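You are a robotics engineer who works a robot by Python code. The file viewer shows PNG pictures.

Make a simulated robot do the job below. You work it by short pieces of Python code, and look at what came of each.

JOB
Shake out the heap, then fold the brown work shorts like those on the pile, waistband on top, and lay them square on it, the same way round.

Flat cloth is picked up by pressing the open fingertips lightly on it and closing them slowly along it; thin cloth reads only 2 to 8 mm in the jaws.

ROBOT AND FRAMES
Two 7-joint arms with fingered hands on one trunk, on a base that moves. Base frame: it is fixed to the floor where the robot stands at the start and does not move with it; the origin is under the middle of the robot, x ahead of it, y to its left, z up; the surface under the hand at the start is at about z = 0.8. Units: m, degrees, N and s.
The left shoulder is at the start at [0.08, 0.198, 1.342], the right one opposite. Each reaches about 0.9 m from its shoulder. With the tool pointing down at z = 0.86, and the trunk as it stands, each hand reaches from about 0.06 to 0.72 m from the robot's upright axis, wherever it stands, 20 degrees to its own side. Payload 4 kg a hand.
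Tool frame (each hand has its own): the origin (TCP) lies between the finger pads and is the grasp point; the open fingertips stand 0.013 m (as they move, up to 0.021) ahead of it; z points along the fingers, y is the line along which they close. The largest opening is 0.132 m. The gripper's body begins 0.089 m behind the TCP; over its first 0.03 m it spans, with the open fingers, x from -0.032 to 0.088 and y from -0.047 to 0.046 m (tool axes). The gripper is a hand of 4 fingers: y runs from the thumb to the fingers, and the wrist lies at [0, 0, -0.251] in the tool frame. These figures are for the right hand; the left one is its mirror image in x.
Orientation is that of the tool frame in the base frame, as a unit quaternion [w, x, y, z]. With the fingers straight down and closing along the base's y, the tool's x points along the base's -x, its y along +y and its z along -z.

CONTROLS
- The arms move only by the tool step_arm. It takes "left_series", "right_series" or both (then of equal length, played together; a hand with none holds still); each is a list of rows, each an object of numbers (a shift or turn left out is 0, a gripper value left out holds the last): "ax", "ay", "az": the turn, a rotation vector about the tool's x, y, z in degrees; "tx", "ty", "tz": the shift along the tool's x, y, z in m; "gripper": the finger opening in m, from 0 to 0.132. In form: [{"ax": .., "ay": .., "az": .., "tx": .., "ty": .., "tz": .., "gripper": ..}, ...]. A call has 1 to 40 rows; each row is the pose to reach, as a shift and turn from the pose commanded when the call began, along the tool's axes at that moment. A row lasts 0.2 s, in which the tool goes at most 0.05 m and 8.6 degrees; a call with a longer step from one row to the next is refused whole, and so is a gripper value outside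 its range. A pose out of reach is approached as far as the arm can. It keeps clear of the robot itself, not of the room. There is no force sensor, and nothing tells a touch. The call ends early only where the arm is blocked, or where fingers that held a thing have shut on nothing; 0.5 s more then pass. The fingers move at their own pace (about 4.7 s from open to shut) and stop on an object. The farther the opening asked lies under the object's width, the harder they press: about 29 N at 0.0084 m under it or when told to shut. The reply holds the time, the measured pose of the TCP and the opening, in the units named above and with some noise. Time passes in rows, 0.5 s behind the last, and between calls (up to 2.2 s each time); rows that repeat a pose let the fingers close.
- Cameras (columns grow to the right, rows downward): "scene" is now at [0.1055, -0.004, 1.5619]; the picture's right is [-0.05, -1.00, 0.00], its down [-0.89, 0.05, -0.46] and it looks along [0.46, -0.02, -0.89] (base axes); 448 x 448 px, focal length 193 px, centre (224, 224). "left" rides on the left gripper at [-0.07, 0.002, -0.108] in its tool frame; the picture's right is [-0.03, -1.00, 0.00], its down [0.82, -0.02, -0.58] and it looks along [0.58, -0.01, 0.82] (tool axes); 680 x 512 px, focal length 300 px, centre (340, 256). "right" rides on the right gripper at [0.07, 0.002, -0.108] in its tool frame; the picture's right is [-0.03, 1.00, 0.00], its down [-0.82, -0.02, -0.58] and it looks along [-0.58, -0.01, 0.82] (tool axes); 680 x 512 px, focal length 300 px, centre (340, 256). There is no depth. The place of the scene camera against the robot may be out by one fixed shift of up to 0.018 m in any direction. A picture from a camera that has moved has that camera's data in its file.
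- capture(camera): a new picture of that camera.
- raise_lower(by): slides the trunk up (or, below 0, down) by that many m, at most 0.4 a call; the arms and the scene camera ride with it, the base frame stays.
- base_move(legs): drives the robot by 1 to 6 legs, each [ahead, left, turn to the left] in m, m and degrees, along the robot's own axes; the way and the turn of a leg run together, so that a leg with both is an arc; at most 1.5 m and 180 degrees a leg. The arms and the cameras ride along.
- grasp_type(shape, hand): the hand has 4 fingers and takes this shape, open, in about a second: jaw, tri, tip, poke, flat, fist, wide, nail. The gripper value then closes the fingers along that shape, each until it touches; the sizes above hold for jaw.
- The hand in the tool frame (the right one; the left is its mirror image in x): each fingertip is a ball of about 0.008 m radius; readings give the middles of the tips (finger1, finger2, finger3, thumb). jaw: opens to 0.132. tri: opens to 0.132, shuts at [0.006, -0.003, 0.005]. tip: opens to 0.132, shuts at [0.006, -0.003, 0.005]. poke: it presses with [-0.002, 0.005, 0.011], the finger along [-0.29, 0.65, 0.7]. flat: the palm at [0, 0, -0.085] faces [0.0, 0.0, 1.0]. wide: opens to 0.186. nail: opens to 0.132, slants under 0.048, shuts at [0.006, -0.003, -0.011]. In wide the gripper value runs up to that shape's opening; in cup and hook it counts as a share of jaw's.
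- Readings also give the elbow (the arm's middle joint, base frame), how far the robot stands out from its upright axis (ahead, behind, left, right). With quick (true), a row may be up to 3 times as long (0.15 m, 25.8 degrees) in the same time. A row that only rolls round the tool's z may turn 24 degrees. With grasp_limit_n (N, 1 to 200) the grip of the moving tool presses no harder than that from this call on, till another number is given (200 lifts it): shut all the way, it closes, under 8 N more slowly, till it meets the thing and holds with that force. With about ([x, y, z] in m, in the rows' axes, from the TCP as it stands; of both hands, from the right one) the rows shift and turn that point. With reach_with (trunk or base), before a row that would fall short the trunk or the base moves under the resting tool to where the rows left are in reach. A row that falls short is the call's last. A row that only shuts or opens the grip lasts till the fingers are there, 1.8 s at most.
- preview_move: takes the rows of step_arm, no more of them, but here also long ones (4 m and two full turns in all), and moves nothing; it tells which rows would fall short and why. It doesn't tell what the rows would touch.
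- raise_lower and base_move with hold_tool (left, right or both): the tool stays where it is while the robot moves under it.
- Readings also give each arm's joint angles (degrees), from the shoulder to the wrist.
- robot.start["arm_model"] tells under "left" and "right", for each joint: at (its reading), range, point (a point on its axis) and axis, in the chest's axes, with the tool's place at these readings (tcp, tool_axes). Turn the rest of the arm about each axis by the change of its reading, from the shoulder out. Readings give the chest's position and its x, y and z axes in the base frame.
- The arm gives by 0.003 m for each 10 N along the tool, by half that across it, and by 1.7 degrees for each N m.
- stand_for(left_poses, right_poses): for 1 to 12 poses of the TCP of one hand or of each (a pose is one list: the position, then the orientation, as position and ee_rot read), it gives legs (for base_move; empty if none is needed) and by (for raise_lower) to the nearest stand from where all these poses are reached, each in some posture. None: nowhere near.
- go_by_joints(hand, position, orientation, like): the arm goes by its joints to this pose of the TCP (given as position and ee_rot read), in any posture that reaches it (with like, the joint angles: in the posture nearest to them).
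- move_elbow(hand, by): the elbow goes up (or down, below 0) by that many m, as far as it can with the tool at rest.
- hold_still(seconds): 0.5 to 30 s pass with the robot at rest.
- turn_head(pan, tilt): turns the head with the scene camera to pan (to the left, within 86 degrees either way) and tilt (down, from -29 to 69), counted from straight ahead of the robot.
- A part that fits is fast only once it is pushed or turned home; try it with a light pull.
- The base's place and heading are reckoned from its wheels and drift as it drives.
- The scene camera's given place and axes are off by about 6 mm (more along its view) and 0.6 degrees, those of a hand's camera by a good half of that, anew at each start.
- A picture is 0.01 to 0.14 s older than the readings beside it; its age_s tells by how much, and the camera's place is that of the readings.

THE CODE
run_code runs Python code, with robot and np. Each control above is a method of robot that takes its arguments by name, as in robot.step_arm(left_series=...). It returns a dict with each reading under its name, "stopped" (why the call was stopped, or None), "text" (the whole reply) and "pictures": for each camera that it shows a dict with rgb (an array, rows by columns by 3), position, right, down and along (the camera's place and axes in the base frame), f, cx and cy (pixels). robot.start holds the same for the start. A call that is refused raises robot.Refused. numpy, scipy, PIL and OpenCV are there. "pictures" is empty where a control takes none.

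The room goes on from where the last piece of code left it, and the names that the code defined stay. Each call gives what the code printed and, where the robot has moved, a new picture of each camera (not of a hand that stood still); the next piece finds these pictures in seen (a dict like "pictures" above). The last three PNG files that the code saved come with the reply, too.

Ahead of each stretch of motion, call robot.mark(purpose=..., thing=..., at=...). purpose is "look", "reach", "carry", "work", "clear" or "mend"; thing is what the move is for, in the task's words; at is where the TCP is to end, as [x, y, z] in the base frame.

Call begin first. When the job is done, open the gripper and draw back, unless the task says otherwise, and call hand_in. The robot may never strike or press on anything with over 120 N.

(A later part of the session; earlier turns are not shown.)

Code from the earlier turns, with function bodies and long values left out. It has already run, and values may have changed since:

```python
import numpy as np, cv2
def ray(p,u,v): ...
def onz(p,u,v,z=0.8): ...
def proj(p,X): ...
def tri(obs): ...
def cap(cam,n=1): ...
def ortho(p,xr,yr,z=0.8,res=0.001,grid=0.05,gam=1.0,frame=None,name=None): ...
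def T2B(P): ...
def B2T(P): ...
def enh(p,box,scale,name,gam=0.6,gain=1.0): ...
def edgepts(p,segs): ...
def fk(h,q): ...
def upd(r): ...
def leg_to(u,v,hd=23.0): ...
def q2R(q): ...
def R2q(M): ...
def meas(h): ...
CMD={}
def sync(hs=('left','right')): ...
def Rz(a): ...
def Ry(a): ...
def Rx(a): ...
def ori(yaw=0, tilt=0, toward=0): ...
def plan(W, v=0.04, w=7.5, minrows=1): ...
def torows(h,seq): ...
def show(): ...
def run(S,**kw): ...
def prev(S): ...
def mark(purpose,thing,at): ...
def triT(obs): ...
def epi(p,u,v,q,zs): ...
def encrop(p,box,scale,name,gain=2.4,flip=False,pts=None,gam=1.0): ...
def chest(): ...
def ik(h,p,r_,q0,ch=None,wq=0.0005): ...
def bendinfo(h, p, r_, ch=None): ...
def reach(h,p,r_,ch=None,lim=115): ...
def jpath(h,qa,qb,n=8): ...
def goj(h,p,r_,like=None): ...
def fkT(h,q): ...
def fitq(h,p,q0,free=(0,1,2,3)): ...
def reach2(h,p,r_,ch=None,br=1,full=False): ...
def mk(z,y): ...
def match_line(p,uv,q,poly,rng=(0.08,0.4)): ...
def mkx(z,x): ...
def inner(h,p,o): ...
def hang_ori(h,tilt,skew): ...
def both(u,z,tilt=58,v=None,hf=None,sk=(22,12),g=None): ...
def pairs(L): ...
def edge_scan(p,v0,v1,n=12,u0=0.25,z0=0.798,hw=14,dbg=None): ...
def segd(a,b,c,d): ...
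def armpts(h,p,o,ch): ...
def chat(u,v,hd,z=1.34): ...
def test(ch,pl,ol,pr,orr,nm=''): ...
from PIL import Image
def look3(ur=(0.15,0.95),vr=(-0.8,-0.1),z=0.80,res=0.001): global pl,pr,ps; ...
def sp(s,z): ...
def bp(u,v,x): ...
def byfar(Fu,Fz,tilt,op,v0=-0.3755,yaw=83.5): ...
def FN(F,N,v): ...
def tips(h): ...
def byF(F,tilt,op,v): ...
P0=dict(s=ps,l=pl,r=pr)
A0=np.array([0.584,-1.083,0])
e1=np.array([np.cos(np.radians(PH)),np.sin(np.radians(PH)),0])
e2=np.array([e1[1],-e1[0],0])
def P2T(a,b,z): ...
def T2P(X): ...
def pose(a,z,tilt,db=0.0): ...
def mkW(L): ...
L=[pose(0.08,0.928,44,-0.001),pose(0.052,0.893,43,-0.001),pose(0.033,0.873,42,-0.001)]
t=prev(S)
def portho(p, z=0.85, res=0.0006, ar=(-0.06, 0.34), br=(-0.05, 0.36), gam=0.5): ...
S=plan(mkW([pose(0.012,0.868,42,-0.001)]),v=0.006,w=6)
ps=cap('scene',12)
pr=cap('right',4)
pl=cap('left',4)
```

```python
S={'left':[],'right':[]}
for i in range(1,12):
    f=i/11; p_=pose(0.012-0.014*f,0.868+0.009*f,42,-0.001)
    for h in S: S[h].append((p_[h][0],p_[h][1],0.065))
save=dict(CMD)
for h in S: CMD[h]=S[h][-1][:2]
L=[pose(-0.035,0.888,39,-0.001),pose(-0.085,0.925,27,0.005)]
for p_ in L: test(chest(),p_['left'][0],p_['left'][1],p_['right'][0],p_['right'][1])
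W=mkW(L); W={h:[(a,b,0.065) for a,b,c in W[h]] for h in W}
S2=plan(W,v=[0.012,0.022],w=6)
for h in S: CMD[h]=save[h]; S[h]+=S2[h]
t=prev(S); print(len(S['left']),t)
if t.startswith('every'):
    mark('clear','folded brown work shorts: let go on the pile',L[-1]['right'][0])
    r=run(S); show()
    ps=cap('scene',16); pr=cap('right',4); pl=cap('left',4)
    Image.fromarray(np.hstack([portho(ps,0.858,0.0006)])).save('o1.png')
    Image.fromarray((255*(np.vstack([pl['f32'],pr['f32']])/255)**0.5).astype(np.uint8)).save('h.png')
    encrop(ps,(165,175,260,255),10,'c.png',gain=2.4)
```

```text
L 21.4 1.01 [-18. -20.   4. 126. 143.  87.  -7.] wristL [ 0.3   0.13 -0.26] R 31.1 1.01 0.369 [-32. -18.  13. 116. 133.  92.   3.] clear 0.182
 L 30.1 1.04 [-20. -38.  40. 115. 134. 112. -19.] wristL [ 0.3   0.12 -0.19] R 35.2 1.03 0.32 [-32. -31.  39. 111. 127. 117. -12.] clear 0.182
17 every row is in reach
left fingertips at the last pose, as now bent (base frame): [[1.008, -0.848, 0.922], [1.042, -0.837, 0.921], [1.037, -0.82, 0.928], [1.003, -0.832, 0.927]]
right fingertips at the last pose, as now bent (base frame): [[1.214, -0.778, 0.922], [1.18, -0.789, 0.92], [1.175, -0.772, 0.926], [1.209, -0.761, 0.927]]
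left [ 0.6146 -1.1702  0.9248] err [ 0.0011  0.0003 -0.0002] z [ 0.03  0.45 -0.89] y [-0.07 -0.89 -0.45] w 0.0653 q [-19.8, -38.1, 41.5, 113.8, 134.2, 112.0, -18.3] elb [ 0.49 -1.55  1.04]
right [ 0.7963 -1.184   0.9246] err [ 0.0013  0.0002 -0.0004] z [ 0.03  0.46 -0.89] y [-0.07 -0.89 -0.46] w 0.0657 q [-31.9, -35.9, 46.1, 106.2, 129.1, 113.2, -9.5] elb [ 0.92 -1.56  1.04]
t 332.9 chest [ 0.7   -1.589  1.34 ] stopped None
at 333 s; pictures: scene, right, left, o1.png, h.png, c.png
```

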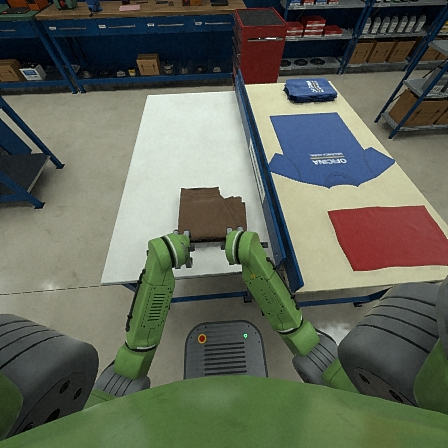

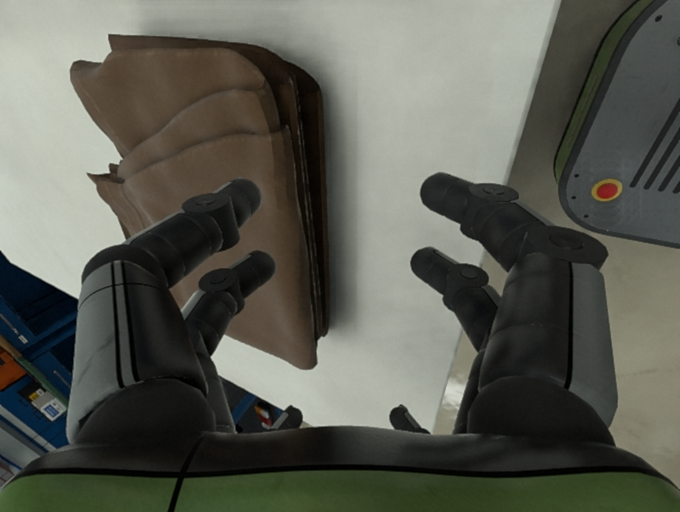

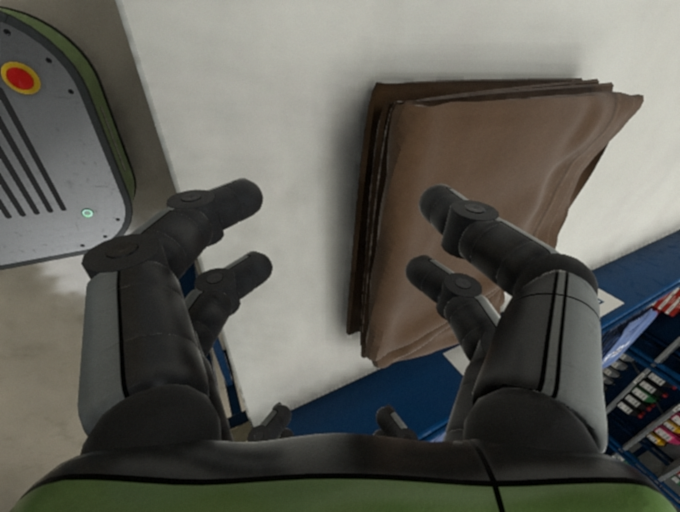

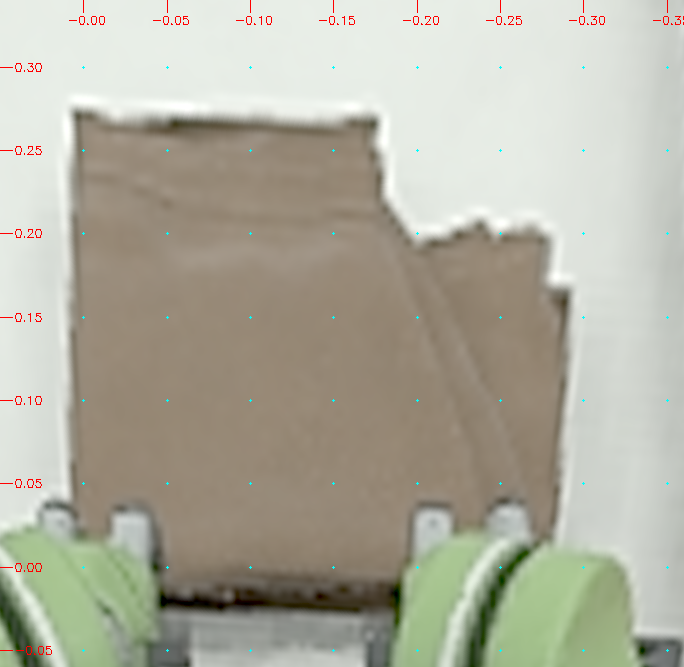

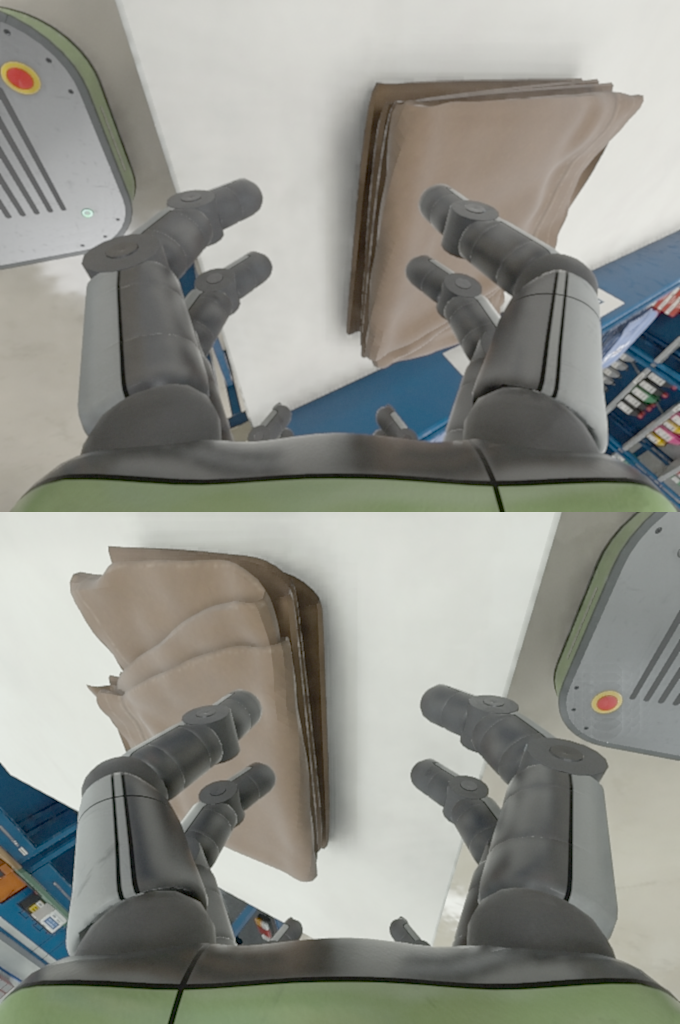

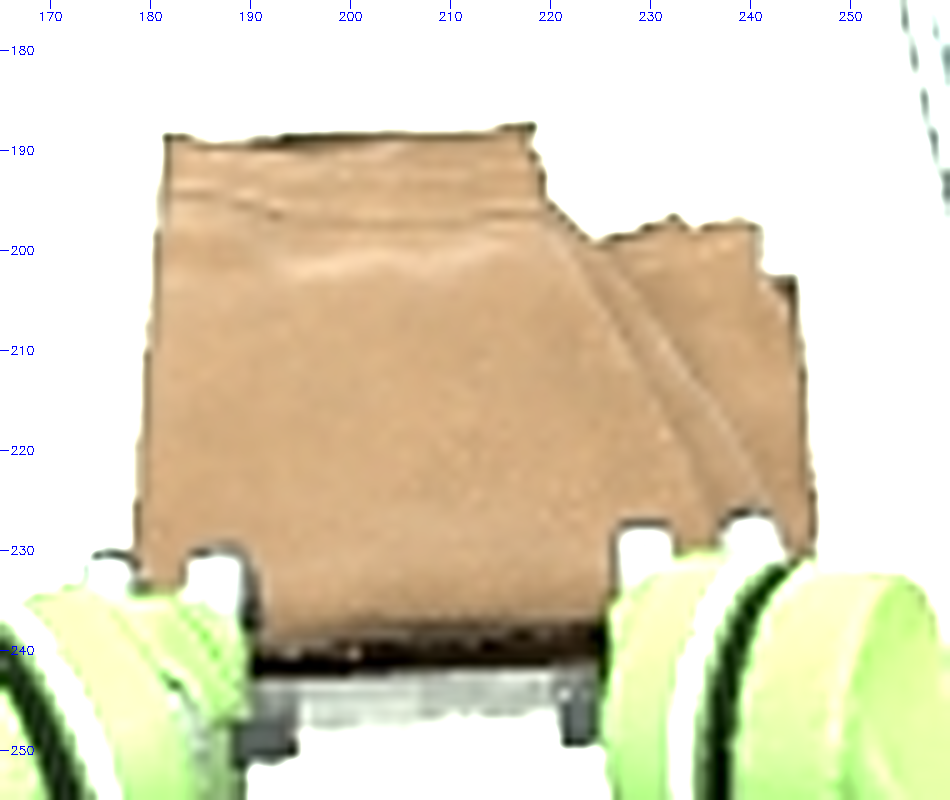

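```python
mark('clear','folded brown work shorts on the pile',P2T(-0.285,0.218,0.925))
r=upd(robot.base_move(legs=[[-0.2,0.0,0.0]])); sync(); show()
ps=cap('scene',16); pr=cap('right',4); pl=cap('left',4)
Image.fromarray(np.hstack([portho(ps,0.858,0.0007)])).save('o1.png')
a=(255*(pl['f32'][0:330,340:680]/255)**0.5).astype(np.uint8); b=(255*(pr['f32'][0:330,0:340]/255)**0.5).astype(np.uint8)
Image.fromarray(np.hstack([a,b])).resize((1224,594),Image.LANCZOS).save('h.png')
Image.fromarray((255*(ps['f32']/255)**0.7).astype(np.uint8)).resize((896,896),Image.LANCZOS).save('s.png')
```

```text
left [ 0.5979 -1.364   0.9232] err [0. 0. 0.] z [ 0.03  0.45 -0.89] y [-0.07 -0.89 -0.45] w 0.0653 q [-19.8, -38.1, 41.5, 113.8, 134.2, 111.9, -18.3] elb [ 0.47 -1.74  1.04]
right [ 0.7795 -1.3776  0.9231] err [0. 0. 0.] z [ 0.03  0.45 -0.89] y [-0.07 -0.89 -0.45] w 0.0657 q [-31.9, -35.9, 46.1, 106.2, 129.1, 113.1, -9.5] elb [ 0.9  -1.75  1.04]
t 334.7 chest [ 0.683 -1.781  1.34 ] stopped None
at 335 s; pictures: scene, right, left, o1.png, h.png, s.png
```

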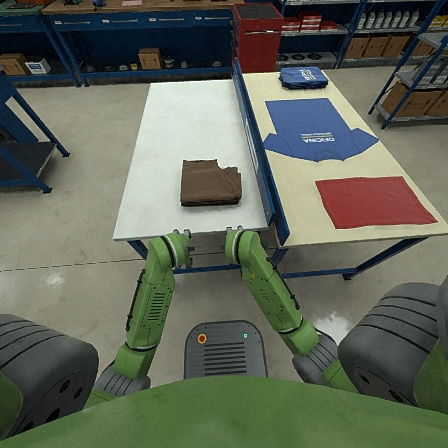

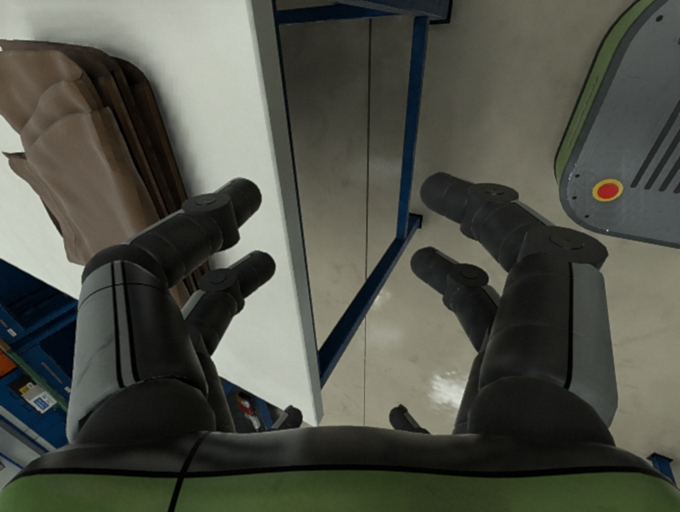

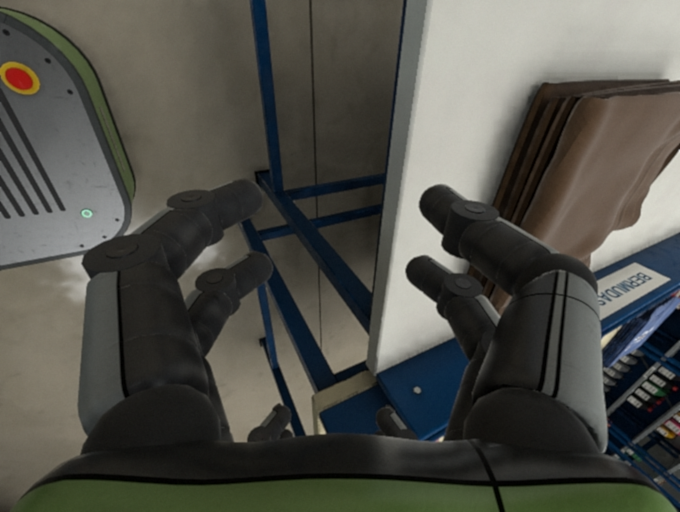

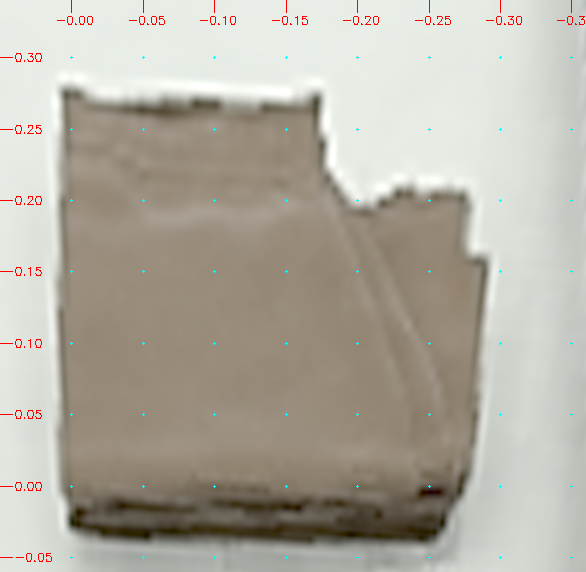

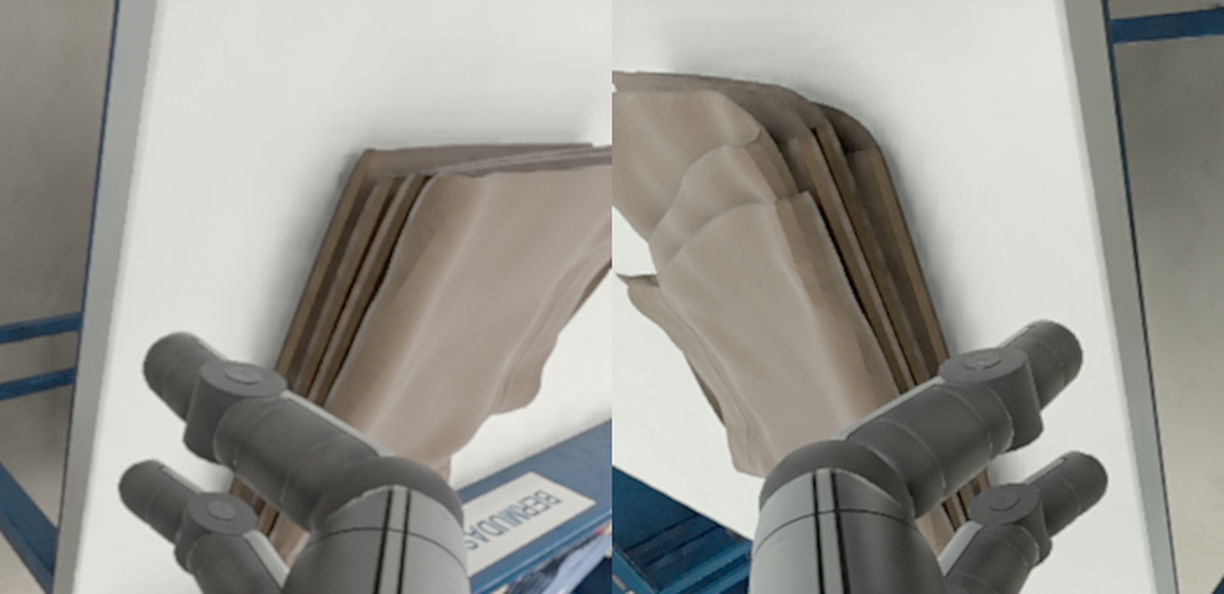

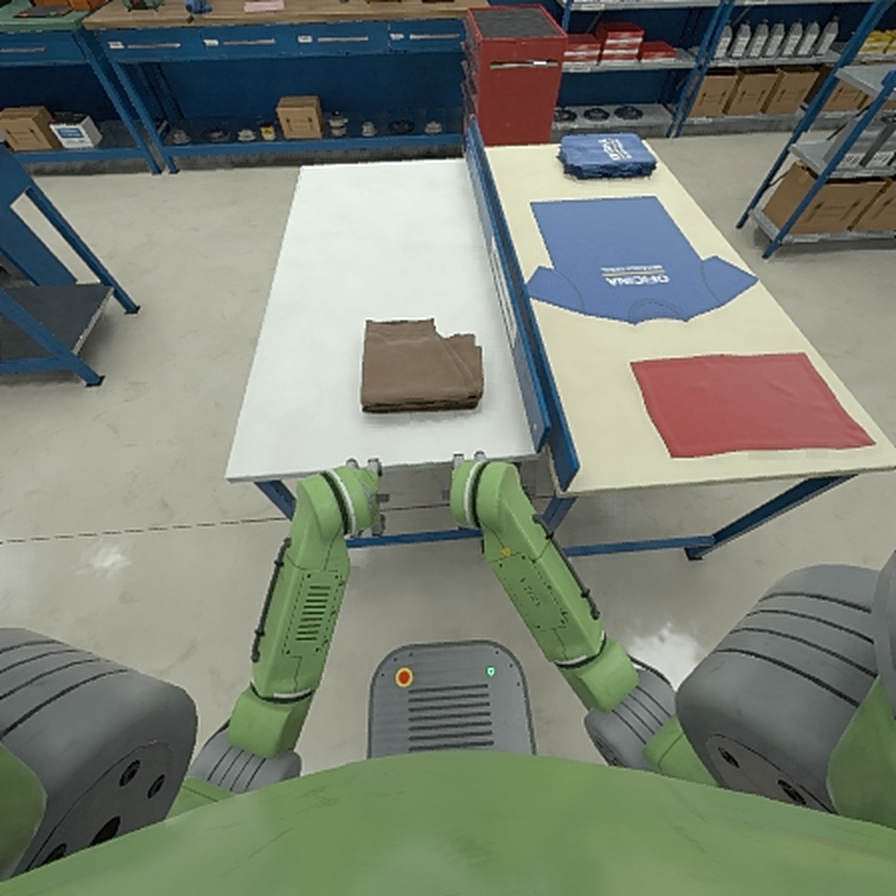

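Request:
hand_in()

```text
Handed in.
```

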